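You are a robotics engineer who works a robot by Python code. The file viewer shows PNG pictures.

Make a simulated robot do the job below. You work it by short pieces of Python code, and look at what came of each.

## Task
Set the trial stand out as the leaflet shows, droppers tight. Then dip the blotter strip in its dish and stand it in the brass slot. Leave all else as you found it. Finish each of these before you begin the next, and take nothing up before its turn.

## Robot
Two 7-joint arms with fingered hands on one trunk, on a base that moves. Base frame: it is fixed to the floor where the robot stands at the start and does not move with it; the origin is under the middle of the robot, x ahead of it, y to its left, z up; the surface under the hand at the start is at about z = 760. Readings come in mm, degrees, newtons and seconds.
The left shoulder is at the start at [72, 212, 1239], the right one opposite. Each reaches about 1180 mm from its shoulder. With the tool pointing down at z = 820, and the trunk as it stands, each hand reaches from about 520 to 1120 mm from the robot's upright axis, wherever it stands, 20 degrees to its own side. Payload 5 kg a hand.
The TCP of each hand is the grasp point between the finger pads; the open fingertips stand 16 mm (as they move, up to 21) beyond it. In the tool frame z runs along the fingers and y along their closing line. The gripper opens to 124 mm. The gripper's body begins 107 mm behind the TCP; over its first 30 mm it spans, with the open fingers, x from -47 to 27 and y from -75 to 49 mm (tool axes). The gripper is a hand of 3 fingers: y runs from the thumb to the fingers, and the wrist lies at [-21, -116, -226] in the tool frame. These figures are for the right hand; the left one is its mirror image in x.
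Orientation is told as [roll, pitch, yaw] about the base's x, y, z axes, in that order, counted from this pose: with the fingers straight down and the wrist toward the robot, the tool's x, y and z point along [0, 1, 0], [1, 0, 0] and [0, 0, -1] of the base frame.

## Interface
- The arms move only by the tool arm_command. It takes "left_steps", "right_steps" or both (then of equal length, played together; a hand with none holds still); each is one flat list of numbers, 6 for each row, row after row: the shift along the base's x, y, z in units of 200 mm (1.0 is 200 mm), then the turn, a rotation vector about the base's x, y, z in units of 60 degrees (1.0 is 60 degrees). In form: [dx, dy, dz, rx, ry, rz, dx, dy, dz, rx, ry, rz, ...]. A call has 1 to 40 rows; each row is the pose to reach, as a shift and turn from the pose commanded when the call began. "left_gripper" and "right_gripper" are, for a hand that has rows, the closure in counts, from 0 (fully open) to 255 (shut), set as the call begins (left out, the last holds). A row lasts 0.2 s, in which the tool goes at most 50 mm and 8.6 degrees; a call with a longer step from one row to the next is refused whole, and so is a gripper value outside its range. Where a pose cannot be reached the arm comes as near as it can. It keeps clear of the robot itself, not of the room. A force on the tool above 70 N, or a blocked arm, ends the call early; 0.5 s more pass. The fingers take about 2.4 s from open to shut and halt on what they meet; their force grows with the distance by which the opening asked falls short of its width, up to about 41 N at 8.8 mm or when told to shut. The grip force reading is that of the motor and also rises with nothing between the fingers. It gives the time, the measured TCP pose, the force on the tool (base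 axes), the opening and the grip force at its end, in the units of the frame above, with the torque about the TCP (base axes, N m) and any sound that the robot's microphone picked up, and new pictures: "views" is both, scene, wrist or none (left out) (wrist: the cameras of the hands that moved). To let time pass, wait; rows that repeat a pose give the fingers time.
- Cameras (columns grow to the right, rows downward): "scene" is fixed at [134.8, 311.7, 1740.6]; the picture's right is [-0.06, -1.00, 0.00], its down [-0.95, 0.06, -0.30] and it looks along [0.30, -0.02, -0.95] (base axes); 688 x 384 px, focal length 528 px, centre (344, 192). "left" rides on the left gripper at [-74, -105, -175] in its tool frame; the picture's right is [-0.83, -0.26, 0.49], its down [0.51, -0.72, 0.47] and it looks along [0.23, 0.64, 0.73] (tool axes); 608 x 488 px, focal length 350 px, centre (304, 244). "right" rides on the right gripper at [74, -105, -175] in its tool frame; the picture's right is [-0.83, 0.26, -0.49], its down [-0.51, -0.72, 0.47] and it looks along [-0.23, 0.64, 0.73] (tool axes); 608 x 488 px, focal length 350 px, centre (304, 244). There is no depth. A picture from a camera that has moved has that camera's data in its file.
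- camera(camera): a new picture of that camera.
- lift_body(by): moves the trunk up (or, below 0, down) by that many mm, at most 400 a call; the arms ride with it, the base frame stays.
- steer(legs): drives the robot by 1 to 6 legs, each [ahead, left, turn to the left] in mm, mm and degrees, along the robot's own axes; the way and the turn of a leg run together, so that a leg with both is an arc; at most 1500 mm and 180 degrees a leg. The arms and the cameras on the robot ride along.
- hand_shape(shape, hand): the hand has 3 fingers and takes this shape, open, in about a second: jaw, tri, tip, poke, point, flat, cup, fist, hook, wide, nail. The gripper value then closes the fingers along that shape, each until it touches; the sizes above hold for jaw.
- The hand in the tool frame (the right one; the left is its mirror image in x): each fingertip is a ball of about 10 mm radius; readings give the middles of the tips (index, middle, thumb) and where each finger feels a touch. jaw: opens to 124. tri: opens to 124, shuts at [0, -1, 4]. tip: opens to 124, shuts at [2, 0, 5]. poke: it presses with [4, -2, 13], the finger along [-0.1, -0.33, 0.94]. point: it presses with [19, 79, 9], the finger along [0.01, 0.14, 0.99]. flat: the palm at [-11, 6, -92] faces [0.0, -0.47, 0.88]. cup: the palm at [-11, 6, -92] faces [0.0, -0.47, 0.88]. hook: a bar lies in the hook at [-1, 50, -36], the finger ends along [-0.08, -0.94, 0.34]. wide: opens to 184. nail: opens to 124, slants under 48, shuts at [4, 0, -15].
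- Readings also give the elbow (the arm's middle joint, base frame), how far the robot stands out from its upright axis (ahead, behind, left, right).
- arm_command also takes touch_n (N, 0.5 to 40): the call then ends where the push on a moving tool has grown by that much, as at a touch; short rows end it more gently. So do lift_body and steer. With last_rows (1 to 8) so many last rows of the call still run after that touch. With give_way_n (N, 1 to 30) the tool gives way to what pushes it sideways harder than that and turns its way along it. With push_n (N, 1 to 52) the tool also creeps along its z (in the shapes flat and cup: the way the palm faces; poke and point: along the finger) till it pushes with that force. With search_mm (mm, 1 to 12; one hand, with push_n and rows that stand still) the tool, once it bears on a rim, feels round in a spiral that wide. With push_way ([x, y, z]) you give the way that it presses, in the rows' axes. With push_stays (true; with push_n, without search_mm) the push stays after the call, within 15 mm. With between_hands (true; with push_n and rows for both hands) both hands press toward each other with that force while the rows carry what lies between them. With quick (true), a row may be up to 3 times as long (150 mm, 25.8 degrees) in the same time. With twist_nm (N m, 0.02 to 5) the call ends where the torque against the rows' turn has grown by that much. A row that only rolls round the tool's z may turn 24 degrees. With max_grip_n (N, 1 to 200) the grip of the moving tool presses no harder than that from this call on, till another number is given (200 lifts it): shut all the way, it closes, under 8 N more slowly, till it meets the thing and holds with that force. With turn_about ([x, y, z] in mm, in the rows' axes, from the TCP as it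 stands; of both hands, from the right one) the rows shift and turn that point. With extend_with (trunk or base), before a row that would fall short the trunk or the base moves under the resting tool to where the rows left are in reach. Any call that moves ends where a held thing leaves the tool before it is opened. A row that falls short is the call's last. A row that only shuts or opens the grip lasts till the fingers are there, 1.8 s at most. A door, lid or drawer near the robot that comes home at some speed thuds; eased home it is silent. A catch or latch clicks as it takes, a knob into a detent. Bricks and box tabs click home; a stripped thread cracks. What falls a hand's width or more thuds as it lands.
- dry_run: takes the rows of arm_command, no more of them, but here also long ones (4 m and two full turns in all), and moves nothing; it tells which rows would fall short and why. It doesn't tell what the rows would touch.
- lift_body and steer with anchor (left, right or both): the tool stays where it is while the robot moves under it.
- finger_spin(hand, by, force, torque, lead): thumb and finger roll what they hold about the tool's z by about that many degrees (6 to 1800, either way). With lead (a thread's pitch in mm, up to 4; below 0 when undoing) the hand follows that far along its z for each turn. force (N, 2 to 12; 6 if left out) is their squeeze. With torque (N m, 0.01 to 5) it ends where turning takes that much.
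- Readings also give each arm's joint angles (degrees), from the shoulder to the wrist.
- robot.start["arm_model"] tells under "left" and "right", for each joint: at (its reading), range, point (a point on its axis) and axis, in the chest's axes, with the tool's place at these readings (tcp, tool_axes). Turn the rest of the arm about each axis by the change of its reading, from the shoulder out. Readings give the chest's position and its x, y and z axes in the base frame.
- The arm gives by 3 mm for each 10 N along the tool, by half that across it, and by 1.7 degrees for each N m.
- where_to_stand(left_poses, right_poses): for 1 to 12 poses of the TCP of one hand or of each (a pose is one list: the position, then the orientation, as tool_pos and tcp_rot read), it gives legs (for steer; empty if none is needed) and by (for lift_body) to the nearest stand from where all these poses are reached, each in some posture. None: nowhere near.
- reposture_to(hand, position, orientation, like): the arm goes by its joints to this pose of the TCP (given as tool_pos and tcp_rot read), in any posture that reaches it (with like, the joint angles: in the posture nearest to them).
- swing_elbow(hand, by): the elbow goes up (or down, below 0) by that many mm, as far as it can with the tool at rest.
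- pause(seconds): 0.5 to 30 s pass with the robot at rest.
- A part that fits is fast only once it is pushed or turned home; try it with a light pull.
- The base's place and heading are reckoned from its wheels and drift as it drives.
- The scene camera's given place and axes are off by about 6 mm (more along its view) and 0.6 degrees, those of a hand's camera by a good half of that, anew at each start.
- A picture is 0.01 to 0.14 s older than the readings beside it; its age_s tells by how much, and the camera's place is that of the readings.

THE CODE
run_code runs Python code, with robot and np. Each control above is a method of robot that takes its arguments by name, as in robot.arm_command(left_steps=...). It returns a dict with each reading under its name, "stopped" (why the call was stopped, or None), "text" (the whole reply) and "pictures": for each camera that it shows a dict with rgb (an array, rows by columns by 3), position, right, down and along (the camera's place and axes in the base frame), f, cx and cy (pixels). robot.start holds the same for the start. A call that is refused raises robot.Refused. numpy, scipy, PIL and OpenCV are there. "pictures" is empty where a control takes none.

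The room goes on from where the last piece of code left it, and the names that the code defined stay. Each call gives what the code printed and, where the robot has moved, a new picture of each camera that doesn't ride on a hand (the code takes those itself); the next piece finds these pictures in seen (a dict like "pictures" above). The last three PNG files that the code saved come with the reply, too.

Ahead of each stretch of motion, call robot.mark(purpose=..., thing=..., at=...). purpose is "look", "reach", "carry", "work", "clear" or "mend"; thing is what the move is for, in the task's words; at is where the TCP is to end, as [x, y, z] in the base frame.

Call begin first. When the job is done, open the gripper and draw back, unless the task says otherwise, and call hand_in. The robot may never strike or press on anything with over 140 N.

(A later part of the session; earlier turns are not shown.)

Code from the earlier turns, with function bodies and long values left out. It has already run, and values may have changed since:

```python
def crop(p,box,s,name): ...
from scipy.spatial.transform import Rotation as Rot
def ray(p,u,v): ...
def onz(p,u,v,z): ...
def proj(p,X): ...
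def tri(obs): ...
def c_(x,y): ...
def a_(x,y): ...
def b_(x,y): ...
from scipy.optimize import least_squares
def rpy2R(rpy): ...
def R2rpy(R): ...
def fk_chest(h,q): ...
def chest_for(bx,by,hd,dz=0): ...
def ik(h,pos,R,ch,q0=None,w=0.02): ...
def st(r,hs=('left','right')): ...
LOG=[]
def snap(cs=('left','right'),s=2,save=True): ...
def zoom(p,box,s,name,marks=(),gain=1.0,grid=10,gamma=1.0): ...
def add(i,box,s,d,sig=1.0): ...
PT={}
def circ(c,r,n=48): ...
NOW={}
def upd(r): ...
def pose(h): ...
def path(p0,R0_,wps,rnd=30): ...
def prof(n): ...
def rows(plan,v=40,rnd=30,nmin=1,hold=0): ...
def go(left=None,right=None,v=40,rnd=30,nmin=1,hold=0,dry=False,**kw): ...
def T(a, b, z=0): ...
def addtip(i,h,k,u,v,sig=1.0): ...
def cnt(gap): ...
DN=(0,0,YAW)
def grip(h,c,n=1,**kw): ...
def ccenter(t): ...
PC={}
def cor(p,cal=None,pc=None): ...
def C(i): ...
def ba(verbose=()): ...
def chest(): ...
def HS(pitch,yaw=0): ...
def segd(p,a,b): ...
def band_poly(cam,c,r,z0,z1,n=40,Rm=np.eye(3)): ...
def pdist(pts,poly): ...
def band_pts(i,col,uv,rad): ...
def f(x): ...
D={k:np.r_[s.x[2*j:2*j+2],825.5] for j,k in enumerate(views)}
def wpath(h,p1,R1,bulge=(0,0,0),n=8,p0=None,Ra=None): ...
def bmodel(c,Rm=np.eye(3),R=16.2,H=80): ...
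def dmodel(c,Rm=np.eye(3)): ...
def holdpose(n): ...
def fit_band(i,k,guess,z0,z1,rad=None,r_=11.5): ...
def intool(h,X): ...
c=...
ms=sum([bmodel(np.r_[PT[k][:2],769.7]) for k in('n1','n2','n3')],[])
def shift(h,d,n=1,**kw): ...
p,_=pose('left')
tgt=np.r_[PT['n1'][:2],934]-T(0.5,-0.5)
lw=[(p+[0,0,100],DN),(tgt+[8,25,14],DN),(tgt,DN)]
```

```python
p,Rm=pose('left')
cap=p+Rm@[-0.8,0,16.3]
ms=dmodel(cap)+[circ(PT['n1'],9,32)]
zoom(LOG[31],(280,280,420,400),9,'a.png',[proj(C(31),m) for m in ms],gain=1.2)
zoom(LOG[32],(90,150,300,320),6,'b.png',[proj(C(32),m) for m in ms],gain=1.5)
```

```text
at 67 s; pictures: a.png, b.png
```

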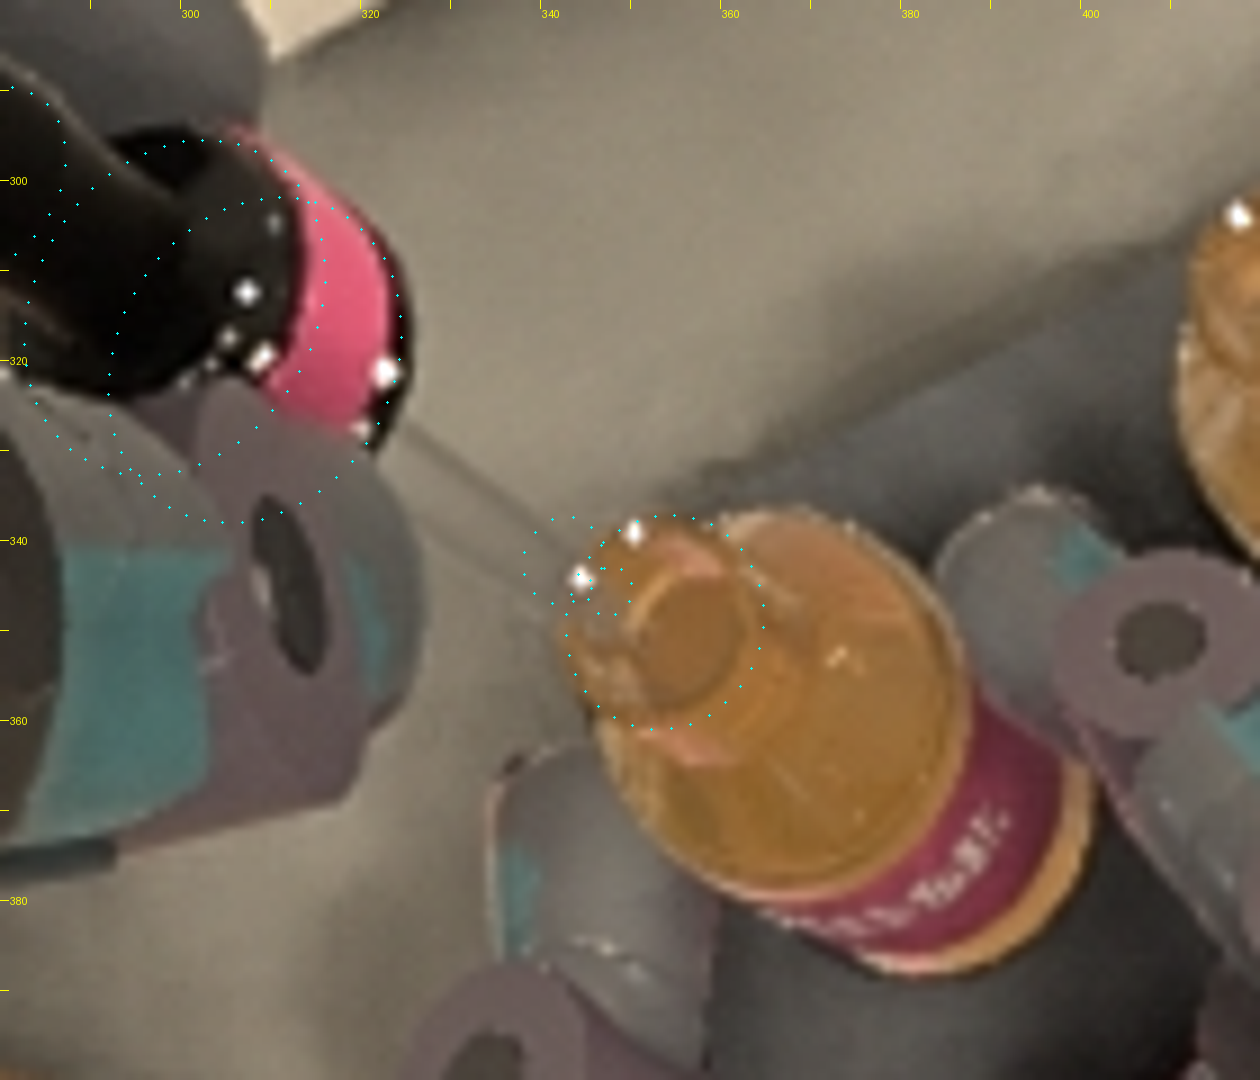

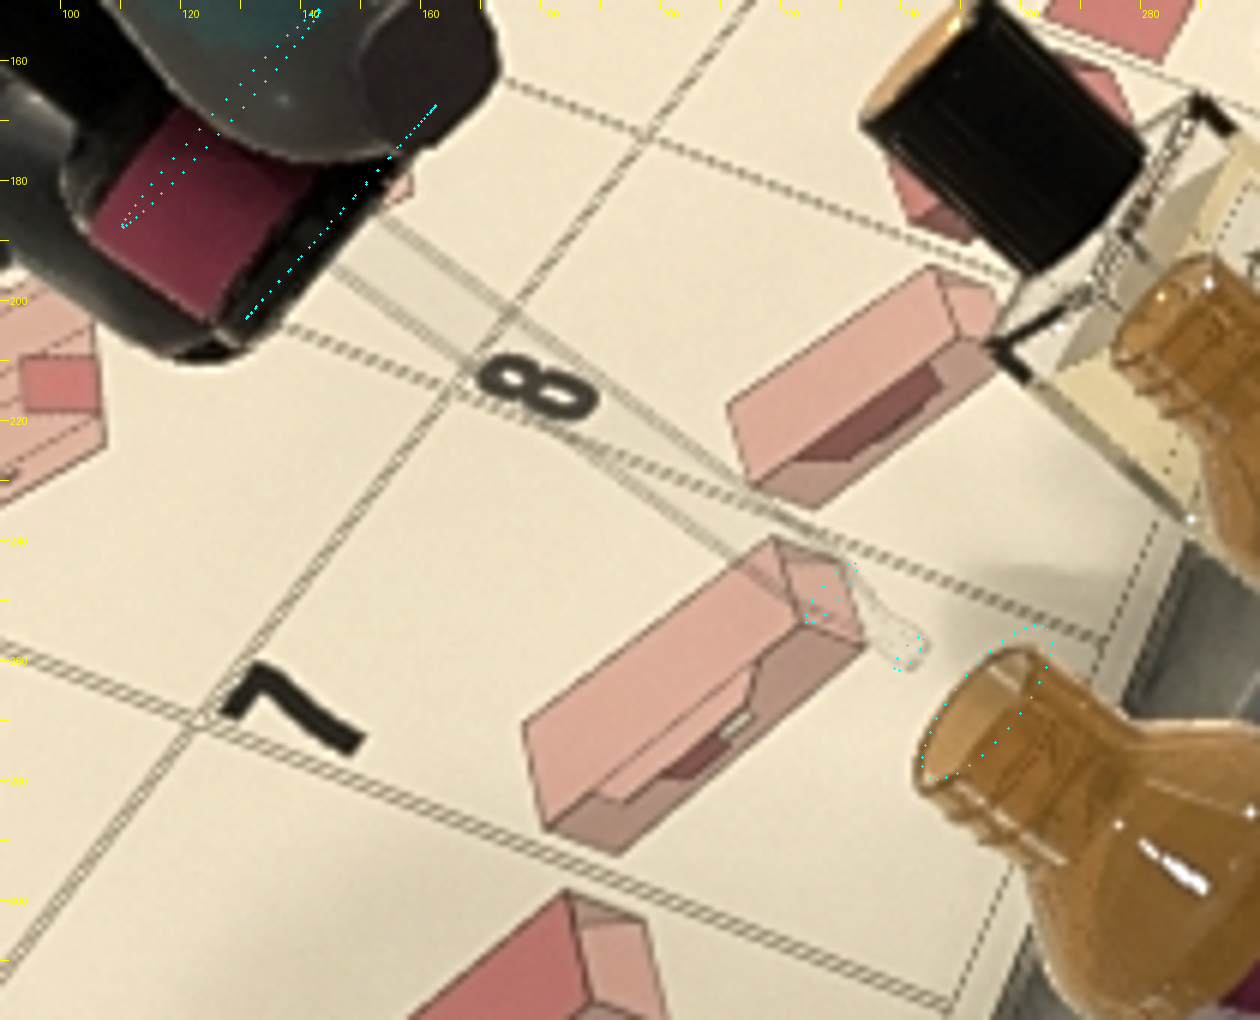

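```python
def fixpose(i,obs,sig=0.6):
    # obs: list of (world point,(u,v)); small pose correction of this one picture
    def f(x):
        cam=cor(LOG[i],pc=x); return np.r_[np.concatenate([(proj(cam,X)-uv)/sig for X,uv in obs]),x/[1,1,1,.2,.2,.2]]
    s=least_squares(f,np.zeros(6),loss='soft_l1');PC[i]=s.x;print(i,np.round(s.x,2).tolist(),np.round(s.fun[:-6]*sig,1))
def Z(box,s,x,y): return np.array([box[0]+x/s,box[1]+y/s])
zoom(LOG[31],(300,305,375,375),16,'a.png',gain=1.3)
zoom(LOG[31],(400,130,608,400),4.5,'b.png',[proj(C(31),PT[k]) for k in('n2','n3','perf','s3l','s3r','sBM','s2r','brBL')],gain=1.2)
zoom(LOG[32],(200,120,350,300),6.5,'c.png',[proj(C(32),PT[k]) for k in('n1','n2','n3','perf','lf2BR')],gain=1.5)
```

```text
at 67 s; pictures: a.png, b.png, c.png
```

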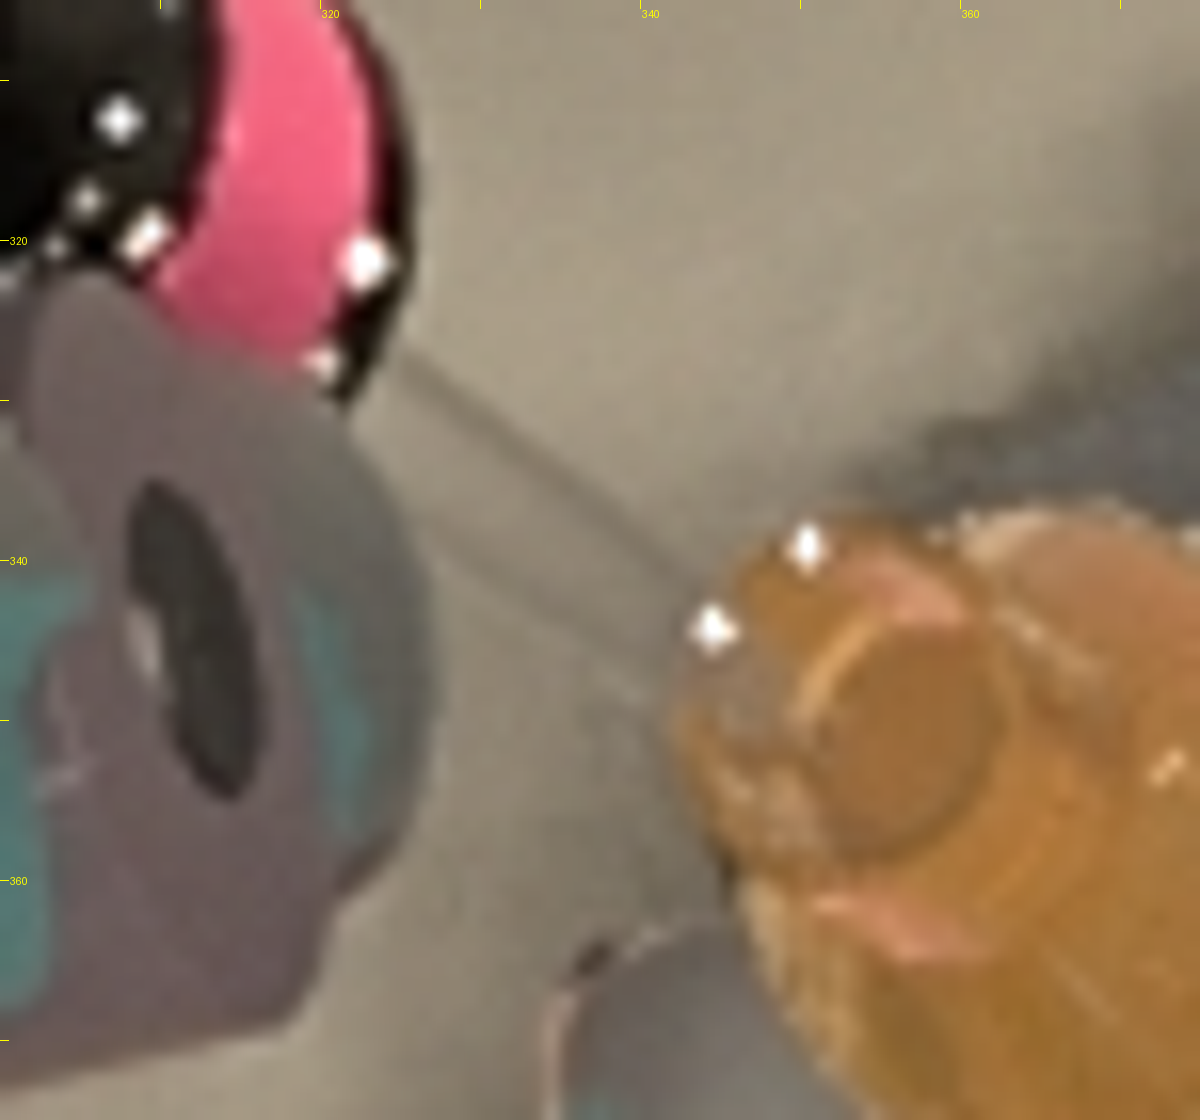

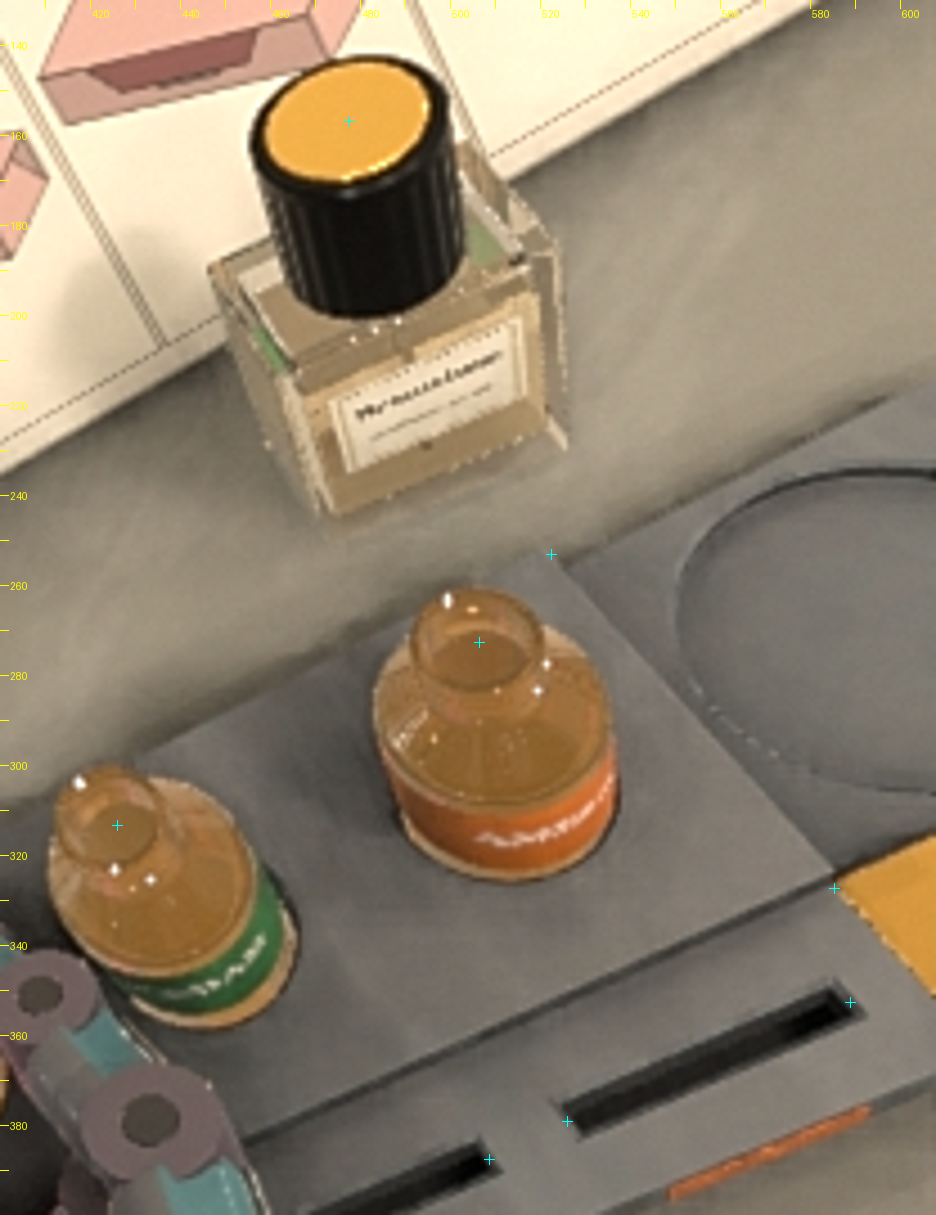

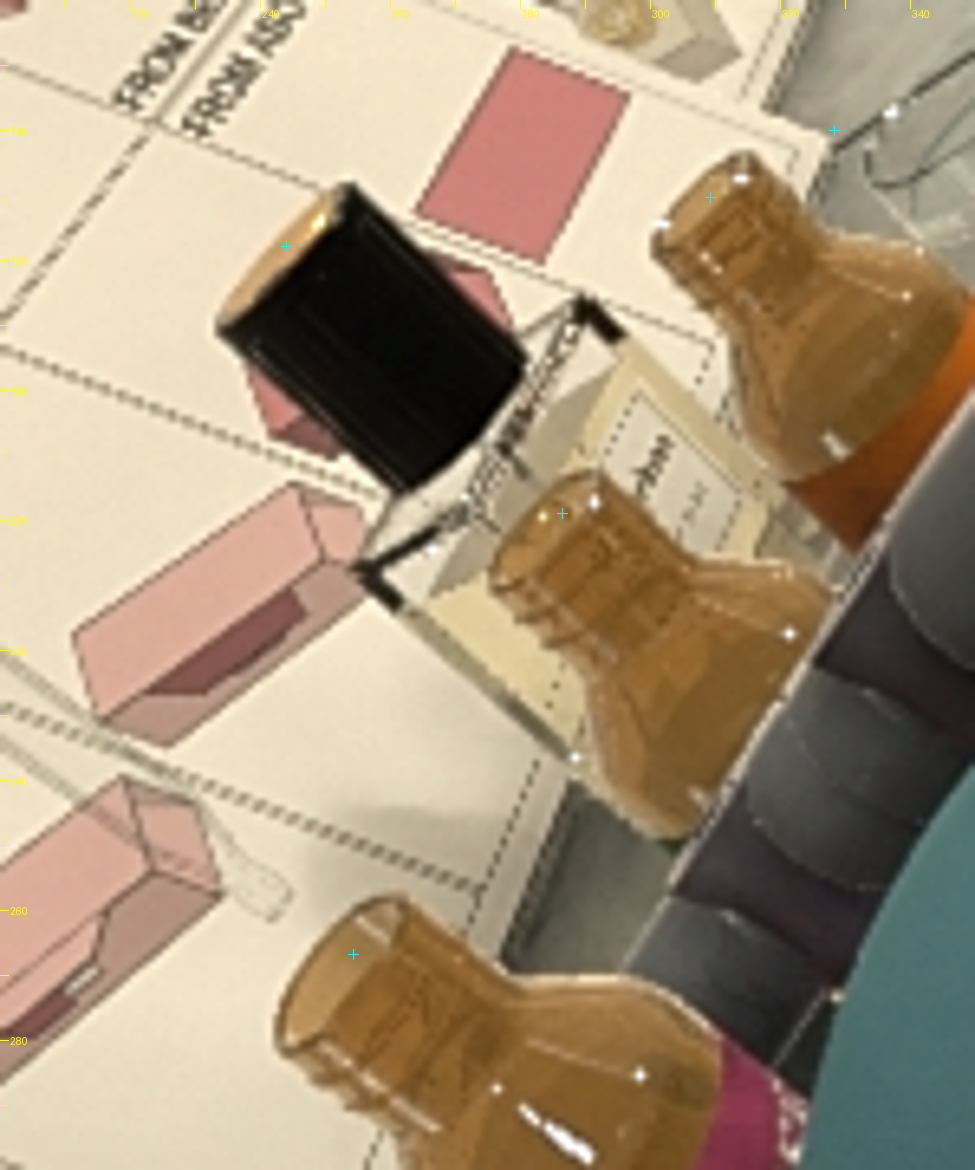

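```python
b=(400,130);bb_=(200,120)
fixpose(31,[(PT['n3'],Z(b,4.5,477,639)),(PT['perf'],Z(b,4.5,347,119)),(PT['s3l'],Z(b,4.5,569,1121)),(PT['s3r'],Z(b,4.5,850,1000)),(PT['s2r'],Z(b,4.5,491,1156)),(PT['brBL'],Z(b,4.5,836,878)),(PT['lf2BL'],Z((0,0),2,624,572))])
fixpose(32,[(PT['n2'],Z(bb_,6.5,548,529)),(PT['n3'],Z(bb_,6.5,703,201)),(PT['perf'],Z(bb_,6.5,278,251)),(PT['lf2BR'],Z(bb_,6.5,828,135)),(PT['sBL'],Z((0,0),2,556,742)),(PT['lf2BL'],Z((0,0),2,436,824))])
mouth=tri([(C(31),*Z((300,305),16,845,700)),(C(32),*Z(bb_,6.5,343,975))]);print('mouth',mouth)
def plane(cam,a,b):
    o,d1=ray(cam,*a);_,d2=ray(cam,*b);n=np.cross(d1,d2);n/=np.linalg.norm(n);return n,n@o
def axis2(pl1,pl2):
    d=np.cross(pl1[0],pl2[0]);d/=np.linalg.norm(d);d*=np.sign(d[2])
    at=lambda z:np.linalg.solve(np.array([pl1[0],pl2[0],[0,0,1]]),[pl1[1],pl2[1],z])
    return d,at
lb=(300,305);rb=(90,150)
plL=plane(C(31),(Z(lb,16,425,372)+Z(lb,16,350,475))/2*0+Z(lb,16,440,460),Z(lb,16,755,710))
plR=plane(C(32),(Z(rb,6,382,219)+Z(rb,6,338,272))/2,Z(rb,6,917,655))
d,at=axis2(plL,plR);print(d*100,at(925),at(858),'tcp',pose('left')[0])
print('tip',tri([(C(31),*Z(lb,16,760,713)),(C(32),*Z(rb,6,918,656))]))
def fit_band3(pairs,k,c0,r_=11.5):
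    pts={i:band_pts(i,k,proj(C(i),c0),rad) for i,rad in pairs}
    def f(x):
        Rm=Rot.from_rotvec(np.radians([x[3],x[4],0])).as_matrix()
        return np.concatenate([pdist(pts[i],band_poly(C(i),x[:3],r_,-5.5,5.5,Rm=Rm)) for i in pts])
    s=least_squares(f,np.r_[c0,0,0],loss='cauchy',f_scale=0.6);return s.x
print(fit_band3([(31,30),(32,30)],'rose',cap+[0,0,8.5]))
```

```text
31 [-0.4, -0.16, 0.12, 0.19, -0.02, -0.03] [ 0.3  0.1  0.2 -0.  -0.2 -0.7  0.3 -0.3 -0.1  0.  -0.2  1.4 -0.7  0.3]
32 [-1.65, 0.28, -0.12, -0.01, 0.02, -0.09] [ 0.7 -2.  -0.4  0.2  0.3 -0.1 -0.1 -0.2 -0.7  0.7  0.4  0.1]
mouth (array([462.1, 129.4, 848.9]), [0.1, 0.1])
[ 7.6 -0.8 99.7] [463.6 129.4 925. ] [458.5 129.9 858. ] tcp [461.9 129.9 933.8]
tip (array([458.9, 130. , 858.7]), [0.3, 0.3])
[464.  129.8 926.3   6.1   9.3]
at 67 s; pictures: none, as the robot has not moved
```

```python
def upright(h,d,c,target):
    p,Rm=pose(h); ax=np.cross(d,[0,0,1.]); Rc=Rot.from_rotvec(ax/np.linalg.norm(ax)*np.arcsin(np.linalg.norm(ax))).as_matrix()
    return np.array(target)+Rc@(p-c),Rc@Rm
c=at(926); m=mouth[0]
p1,R1_=upright('left',d,c,np.r_[m[:2],921])
print(p1,R2rpy(R1_))
r=go([(p1,R1_),(p1-[0,0,58],R1_)],v=10,rnd=4,touch_n=3)
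o=snap()
```

```text
[459.7 130.  928.6] [-1.  -4.4  6.4]
t 71.0 stopped None
left [458.5, 128.5, 869.7] [-0.6, -4.2, 6.3] F [-0.1, 0.1, 0.4] T [-0.02, 0.0, -0.03] gap 19.9 gf 8.6 q [80.5, 24.9, -68.5, 113.4, 20.8, -93.4, 70.9]
  > left_touch: [[-1.6, 12.6, 4.2], -, [-0.1, -11.8, 2.8]]
  > right_touch: [[1.1, 16.2, 3.5], -, [1.5, -18.0, 5.7]]
left idx 33
right idx 34
at 71 s; pictures: scene, left.png, right.png
```

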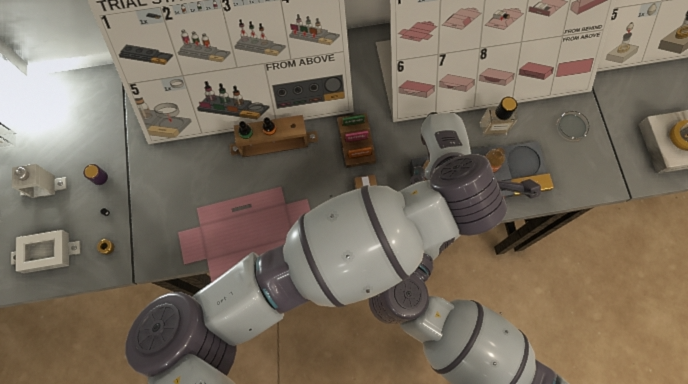

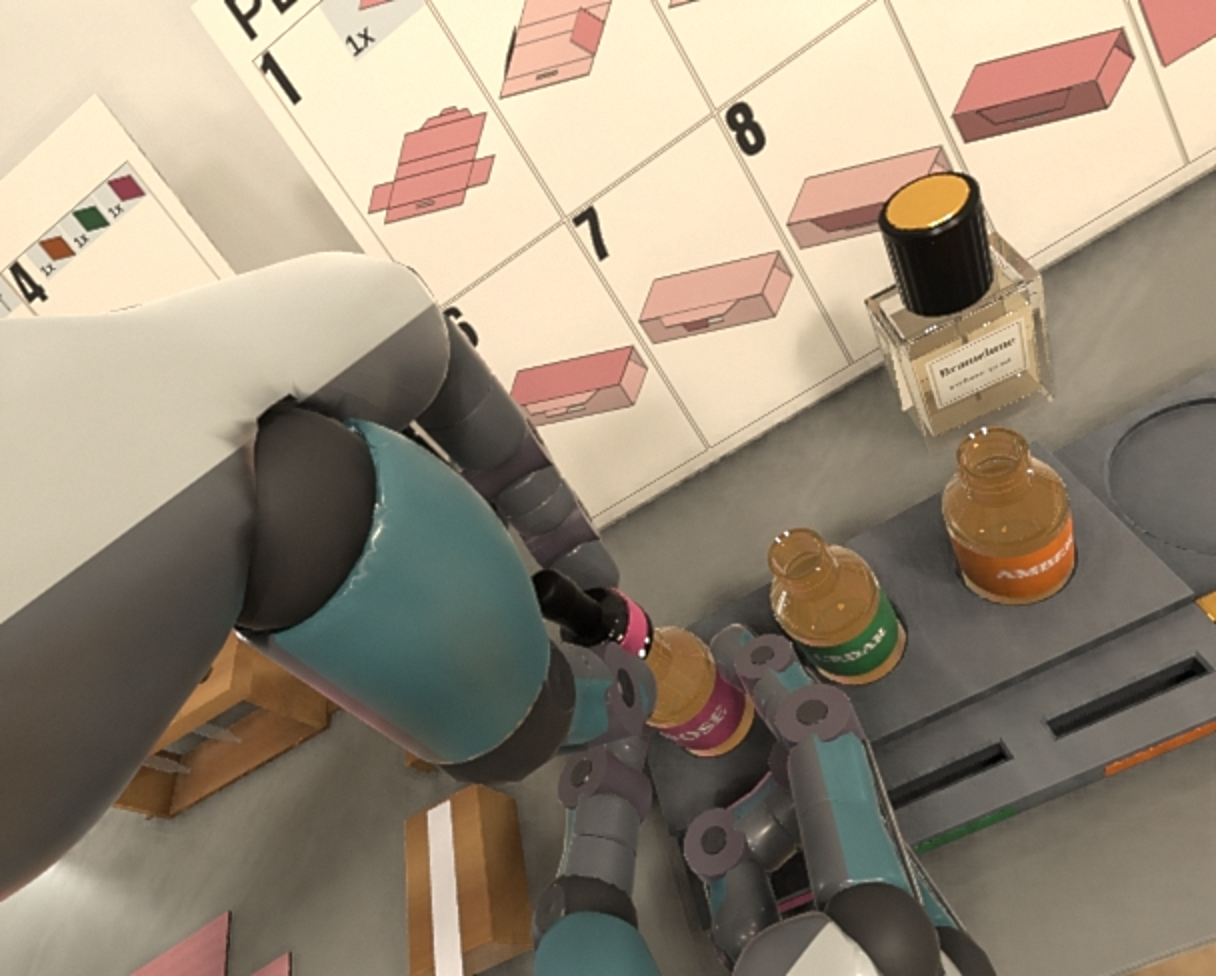

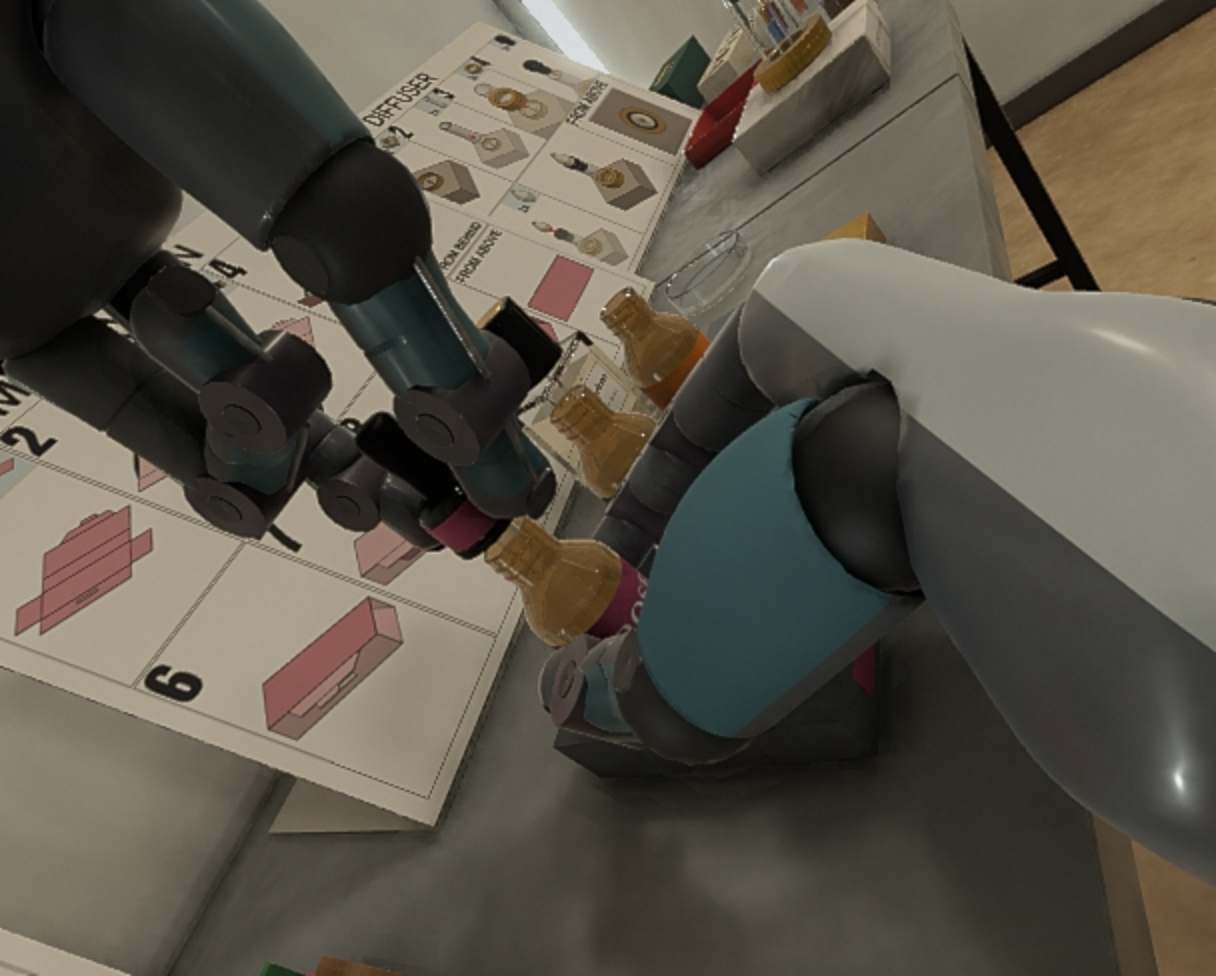

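```python
PC[34]=PC[32]
zoom(LOG[33],(380,70,608,380),4,'c.png',[proj(C(33),PT[k]) for k in('n2','n3','perf','s3l','s3r','sBM','s2r','brBL')],gain=1.2)
capb=np.r_[m[:2],853.5]
ms=dmodel(capb)+bmodel(np.r_[m[:2],769])
zoom(LOG[33],(260,270,390,390),9,'a.png',[proj(C(33),x) for x in ms],gain=1.2)
zoom(LOG[34],(170,190,330,330),8,'b.png',[proj(C(34),x) for x in ms],gain=1.6)
```

```text
at 71 s; pictures: c.png, a.png, b.png
```

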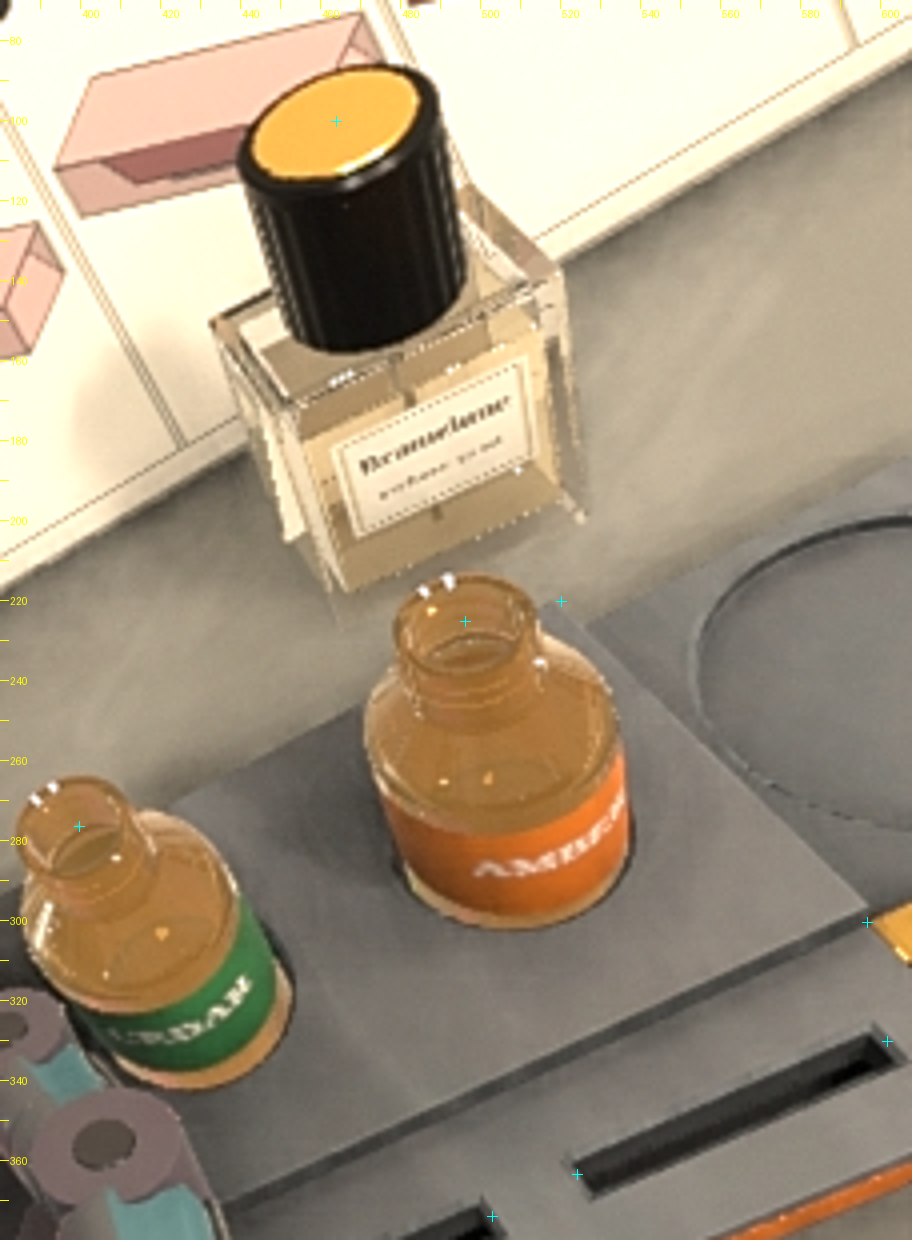

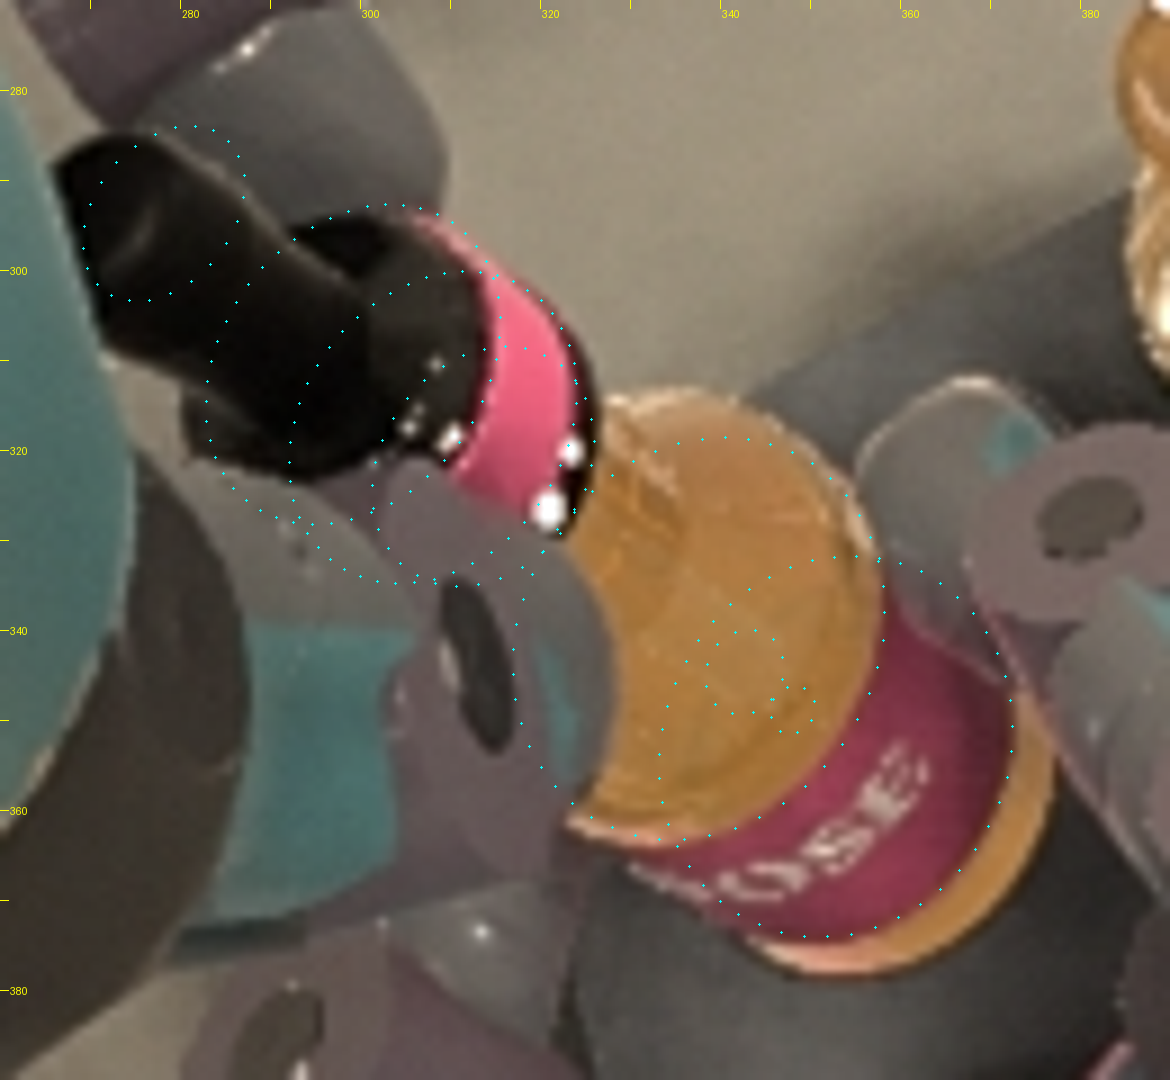

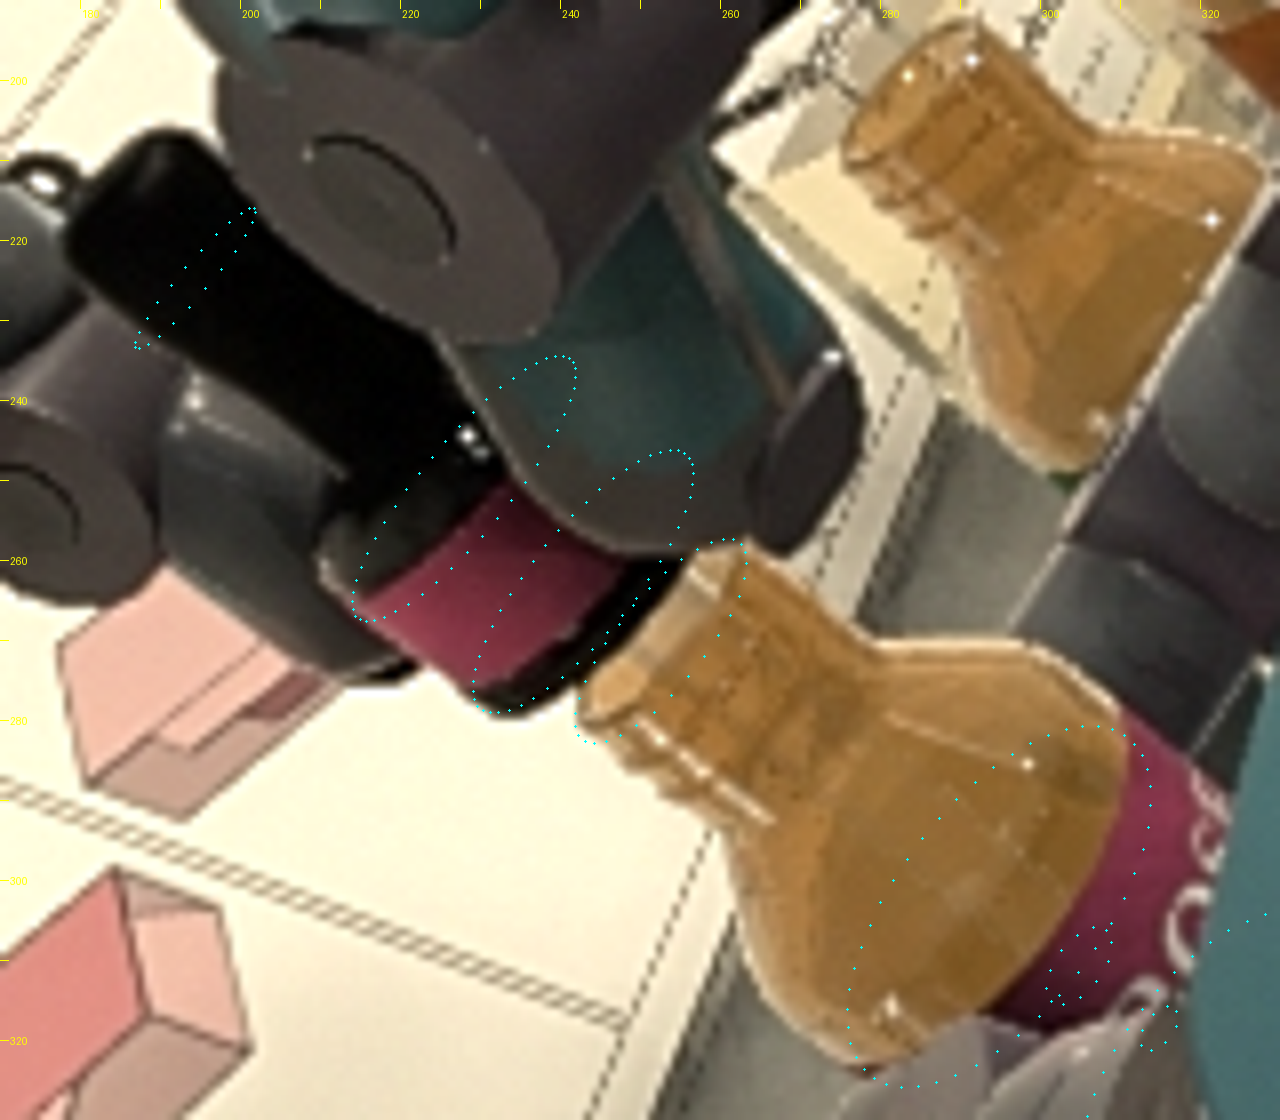

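```python
p,Rm=pose('left')
r=go([(p+[0,0.2,-20],Rm)],v=3,touch_n=3)
print(r['text'])
o=snap(save=False); iL,iR=len(LOG)-2,len(LOG)-1; PC[iR]=PC[32]
zoom(LOG[iL],(260,270,390,390),7,'a.png',gain=1.2)
zoom(LOG[iR],(170,190,330,330),7,'b.png',[proj(C(iR),x) for x in ms],gain=1.6)
```

```text
t 72.8 stopped stopped in row 7 (left hand): the force on the tool changed by as much as was asked; the commanded pose now lies on the row's line, as far along as the tool got
left [459.2, 127.5, 863.9] [-0.8, -4.2, 6.3] F [0.0, -0.2, 1.8] T [0.0, -0.03, 0.0] gap 19.9 gf 9.5 q [79.9, 24.9, -68.6, 113.1, 20.1, -92.8, 70.9]
  > left_touch: [[-1.7, 10.9, 3.8], -, [0.1, -11.8, 2.8]]
  > right_touch: [[0.4, 16.6, 3.5], -, [0.8, -18.3, 6.3]]
clock: 72.8
left_tool_pos: [459.2, 127.5, 863.9]
left_tcp_rot: [-0.8, -4.2, 6.3]
left_wrist_force: [0.0, -0.2, 1.8]
left_torque: [0.0, -0.03, 0.0]
left_finger_gap: 19.9
left_finger_force: 9.5
left_shape: tip
left_fingertips: [[-2.2, 18.3, 5.1], [13.6, -3.0, -71.1], [-1.0, -20.2, 3.3]]
left_touch: [[-1.7, 10.9, 3.8], -, [0.1, -11.8, 2.8]]
left_joint angles: [79.9, 24.9, -68.6, 113.1, 20.1, -92.8, 70.9]
left_elbow: [153.5, 534.2, 979.6]
right_tool_pos: [456.7, 127.8, 810.2]
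right_tcp_rot: [75.3, -0.1, -83.4]
right_wrist_force: [-0.1, -0.2, -0.7]
right_torque: [0.01, 0.02, -0.02]
right_finger_gap: 25.1
right_finger_force: 20.1
right_shape: tip
right_fingertips: [[2.6, 21.9, 5.0], [-12.6, -3.0, -70.3], [1.2, -25.2, 4.4]]
right_touch: [[0.4, 16.6, 3.5], -, [0.8, -18.3, 6.3]]
right_joint angles: [36.2, 9.5, -46.3, 104.9, -64.5, -90.0, 156.7]
right_elbow: [-30.2, -140.5, 773.8]
left joints allow a turn about the tool's z of: [240.0, -30.0]
trunk travel left (down, up): [-435.0, 129.0]
robot x, y, heading: [-233.4, 103.5, 6.7]
stands out: [741.0, 260.0, 466.0, 346.0]
chest position: [-180.2, 110.0, 1249.5]
chest axes: [[0.8842, 0.1048, -0.4553], [-0.1177, 0.993, 0.0001], [0.4521, 0.0535, 0.8904]]
stopped in row 7 (left hand): the force on the tool changed by as much as was asked; the commanded pose now lies on the row's line, as far along as the tool got
left idx 35
right idx 36
at 73 s; pictures: scene, a.png, b.png
```

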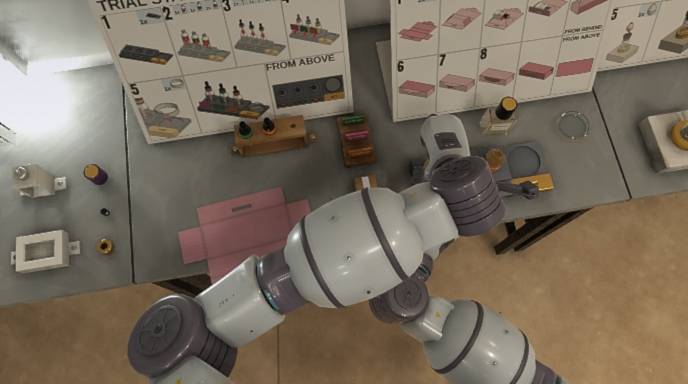

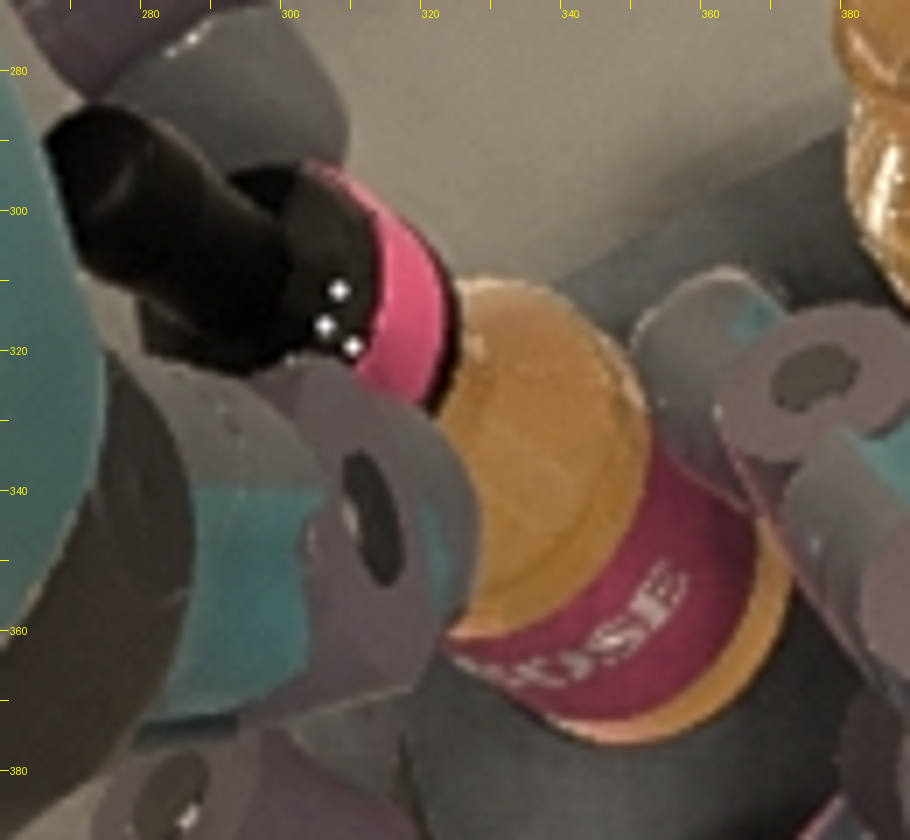

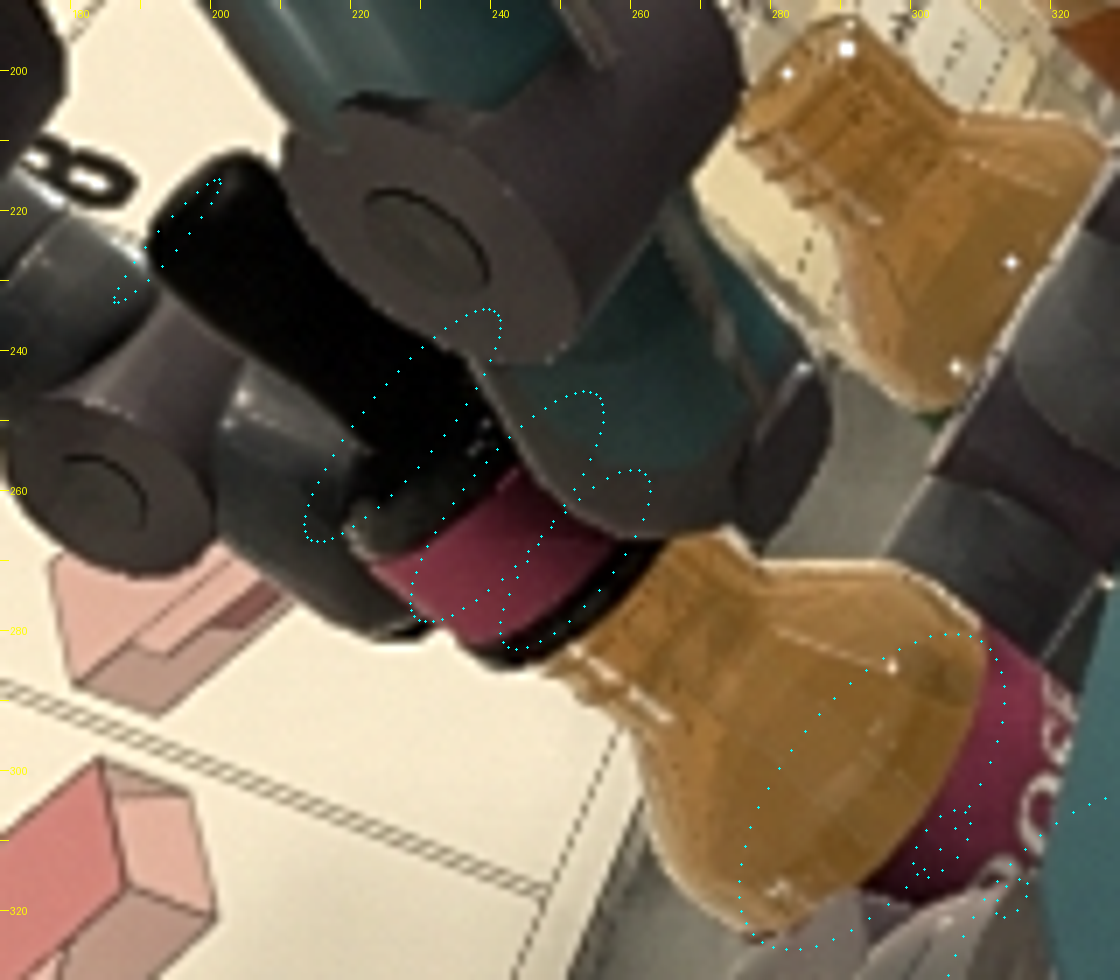

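```python
def fit_cap(pairs,k,c0,free=False,r_=11.5):
    pts={i:band_pts(i,k,proj(C(i),c0),rad) for i,rad in pairs}
    def f(x):
        Rm=Rot.from_rotvec(np.radians([x[3],x[4],0])).as_matrix()
        return np.r_[np.concatenate([pdist(pts[i],band_poly(C(i),x[:3],r_,-5.5,5.5,Rm=Rm)) for i in pts]),x[3:]*(0.01 if free else 10)]
    s=least_squares(f,np.r_[c0,0,0],loss='cauchy',f_scale=0.5);return s.x,np.median(np.abs(s.fun))
print(fit_cap([(33,26),(34,24)],'rose',np.r_[m[:2],862]),fit_cap([(35,26),(36,24)],'rose',np.r_[m[:2],856]))
x=fit_cap([(35,26),(36,24)],'rose',np.r_[m[:2],856])[0]
ms=dmodel(x[:3]-[0,0,8.5])+bmodel(np.r_[m[:2],769])+[circ(np.r_[m[:2],836],8.7,32)]
zoom(LOG[35],(260,270,390,390),8,'a.png',[proj(C(35),x) for x in ms],gain=1.2)
zoom(LOG[36],(170,190,330,330),8,'b.png',[proj(C(36),x) for x in ms],gain=1.6,gamma=0.7)
```

```text
(array([460.5, 129.1, 864. ,   0. ,  -0. ]), np.float64(0.5898812167220641)) (array([459.8, 128.5, 857.3,   0. ,  -0. ]), np.float64(0.43447013844573323))
at 73 s; pictures: a.png, b.png
```

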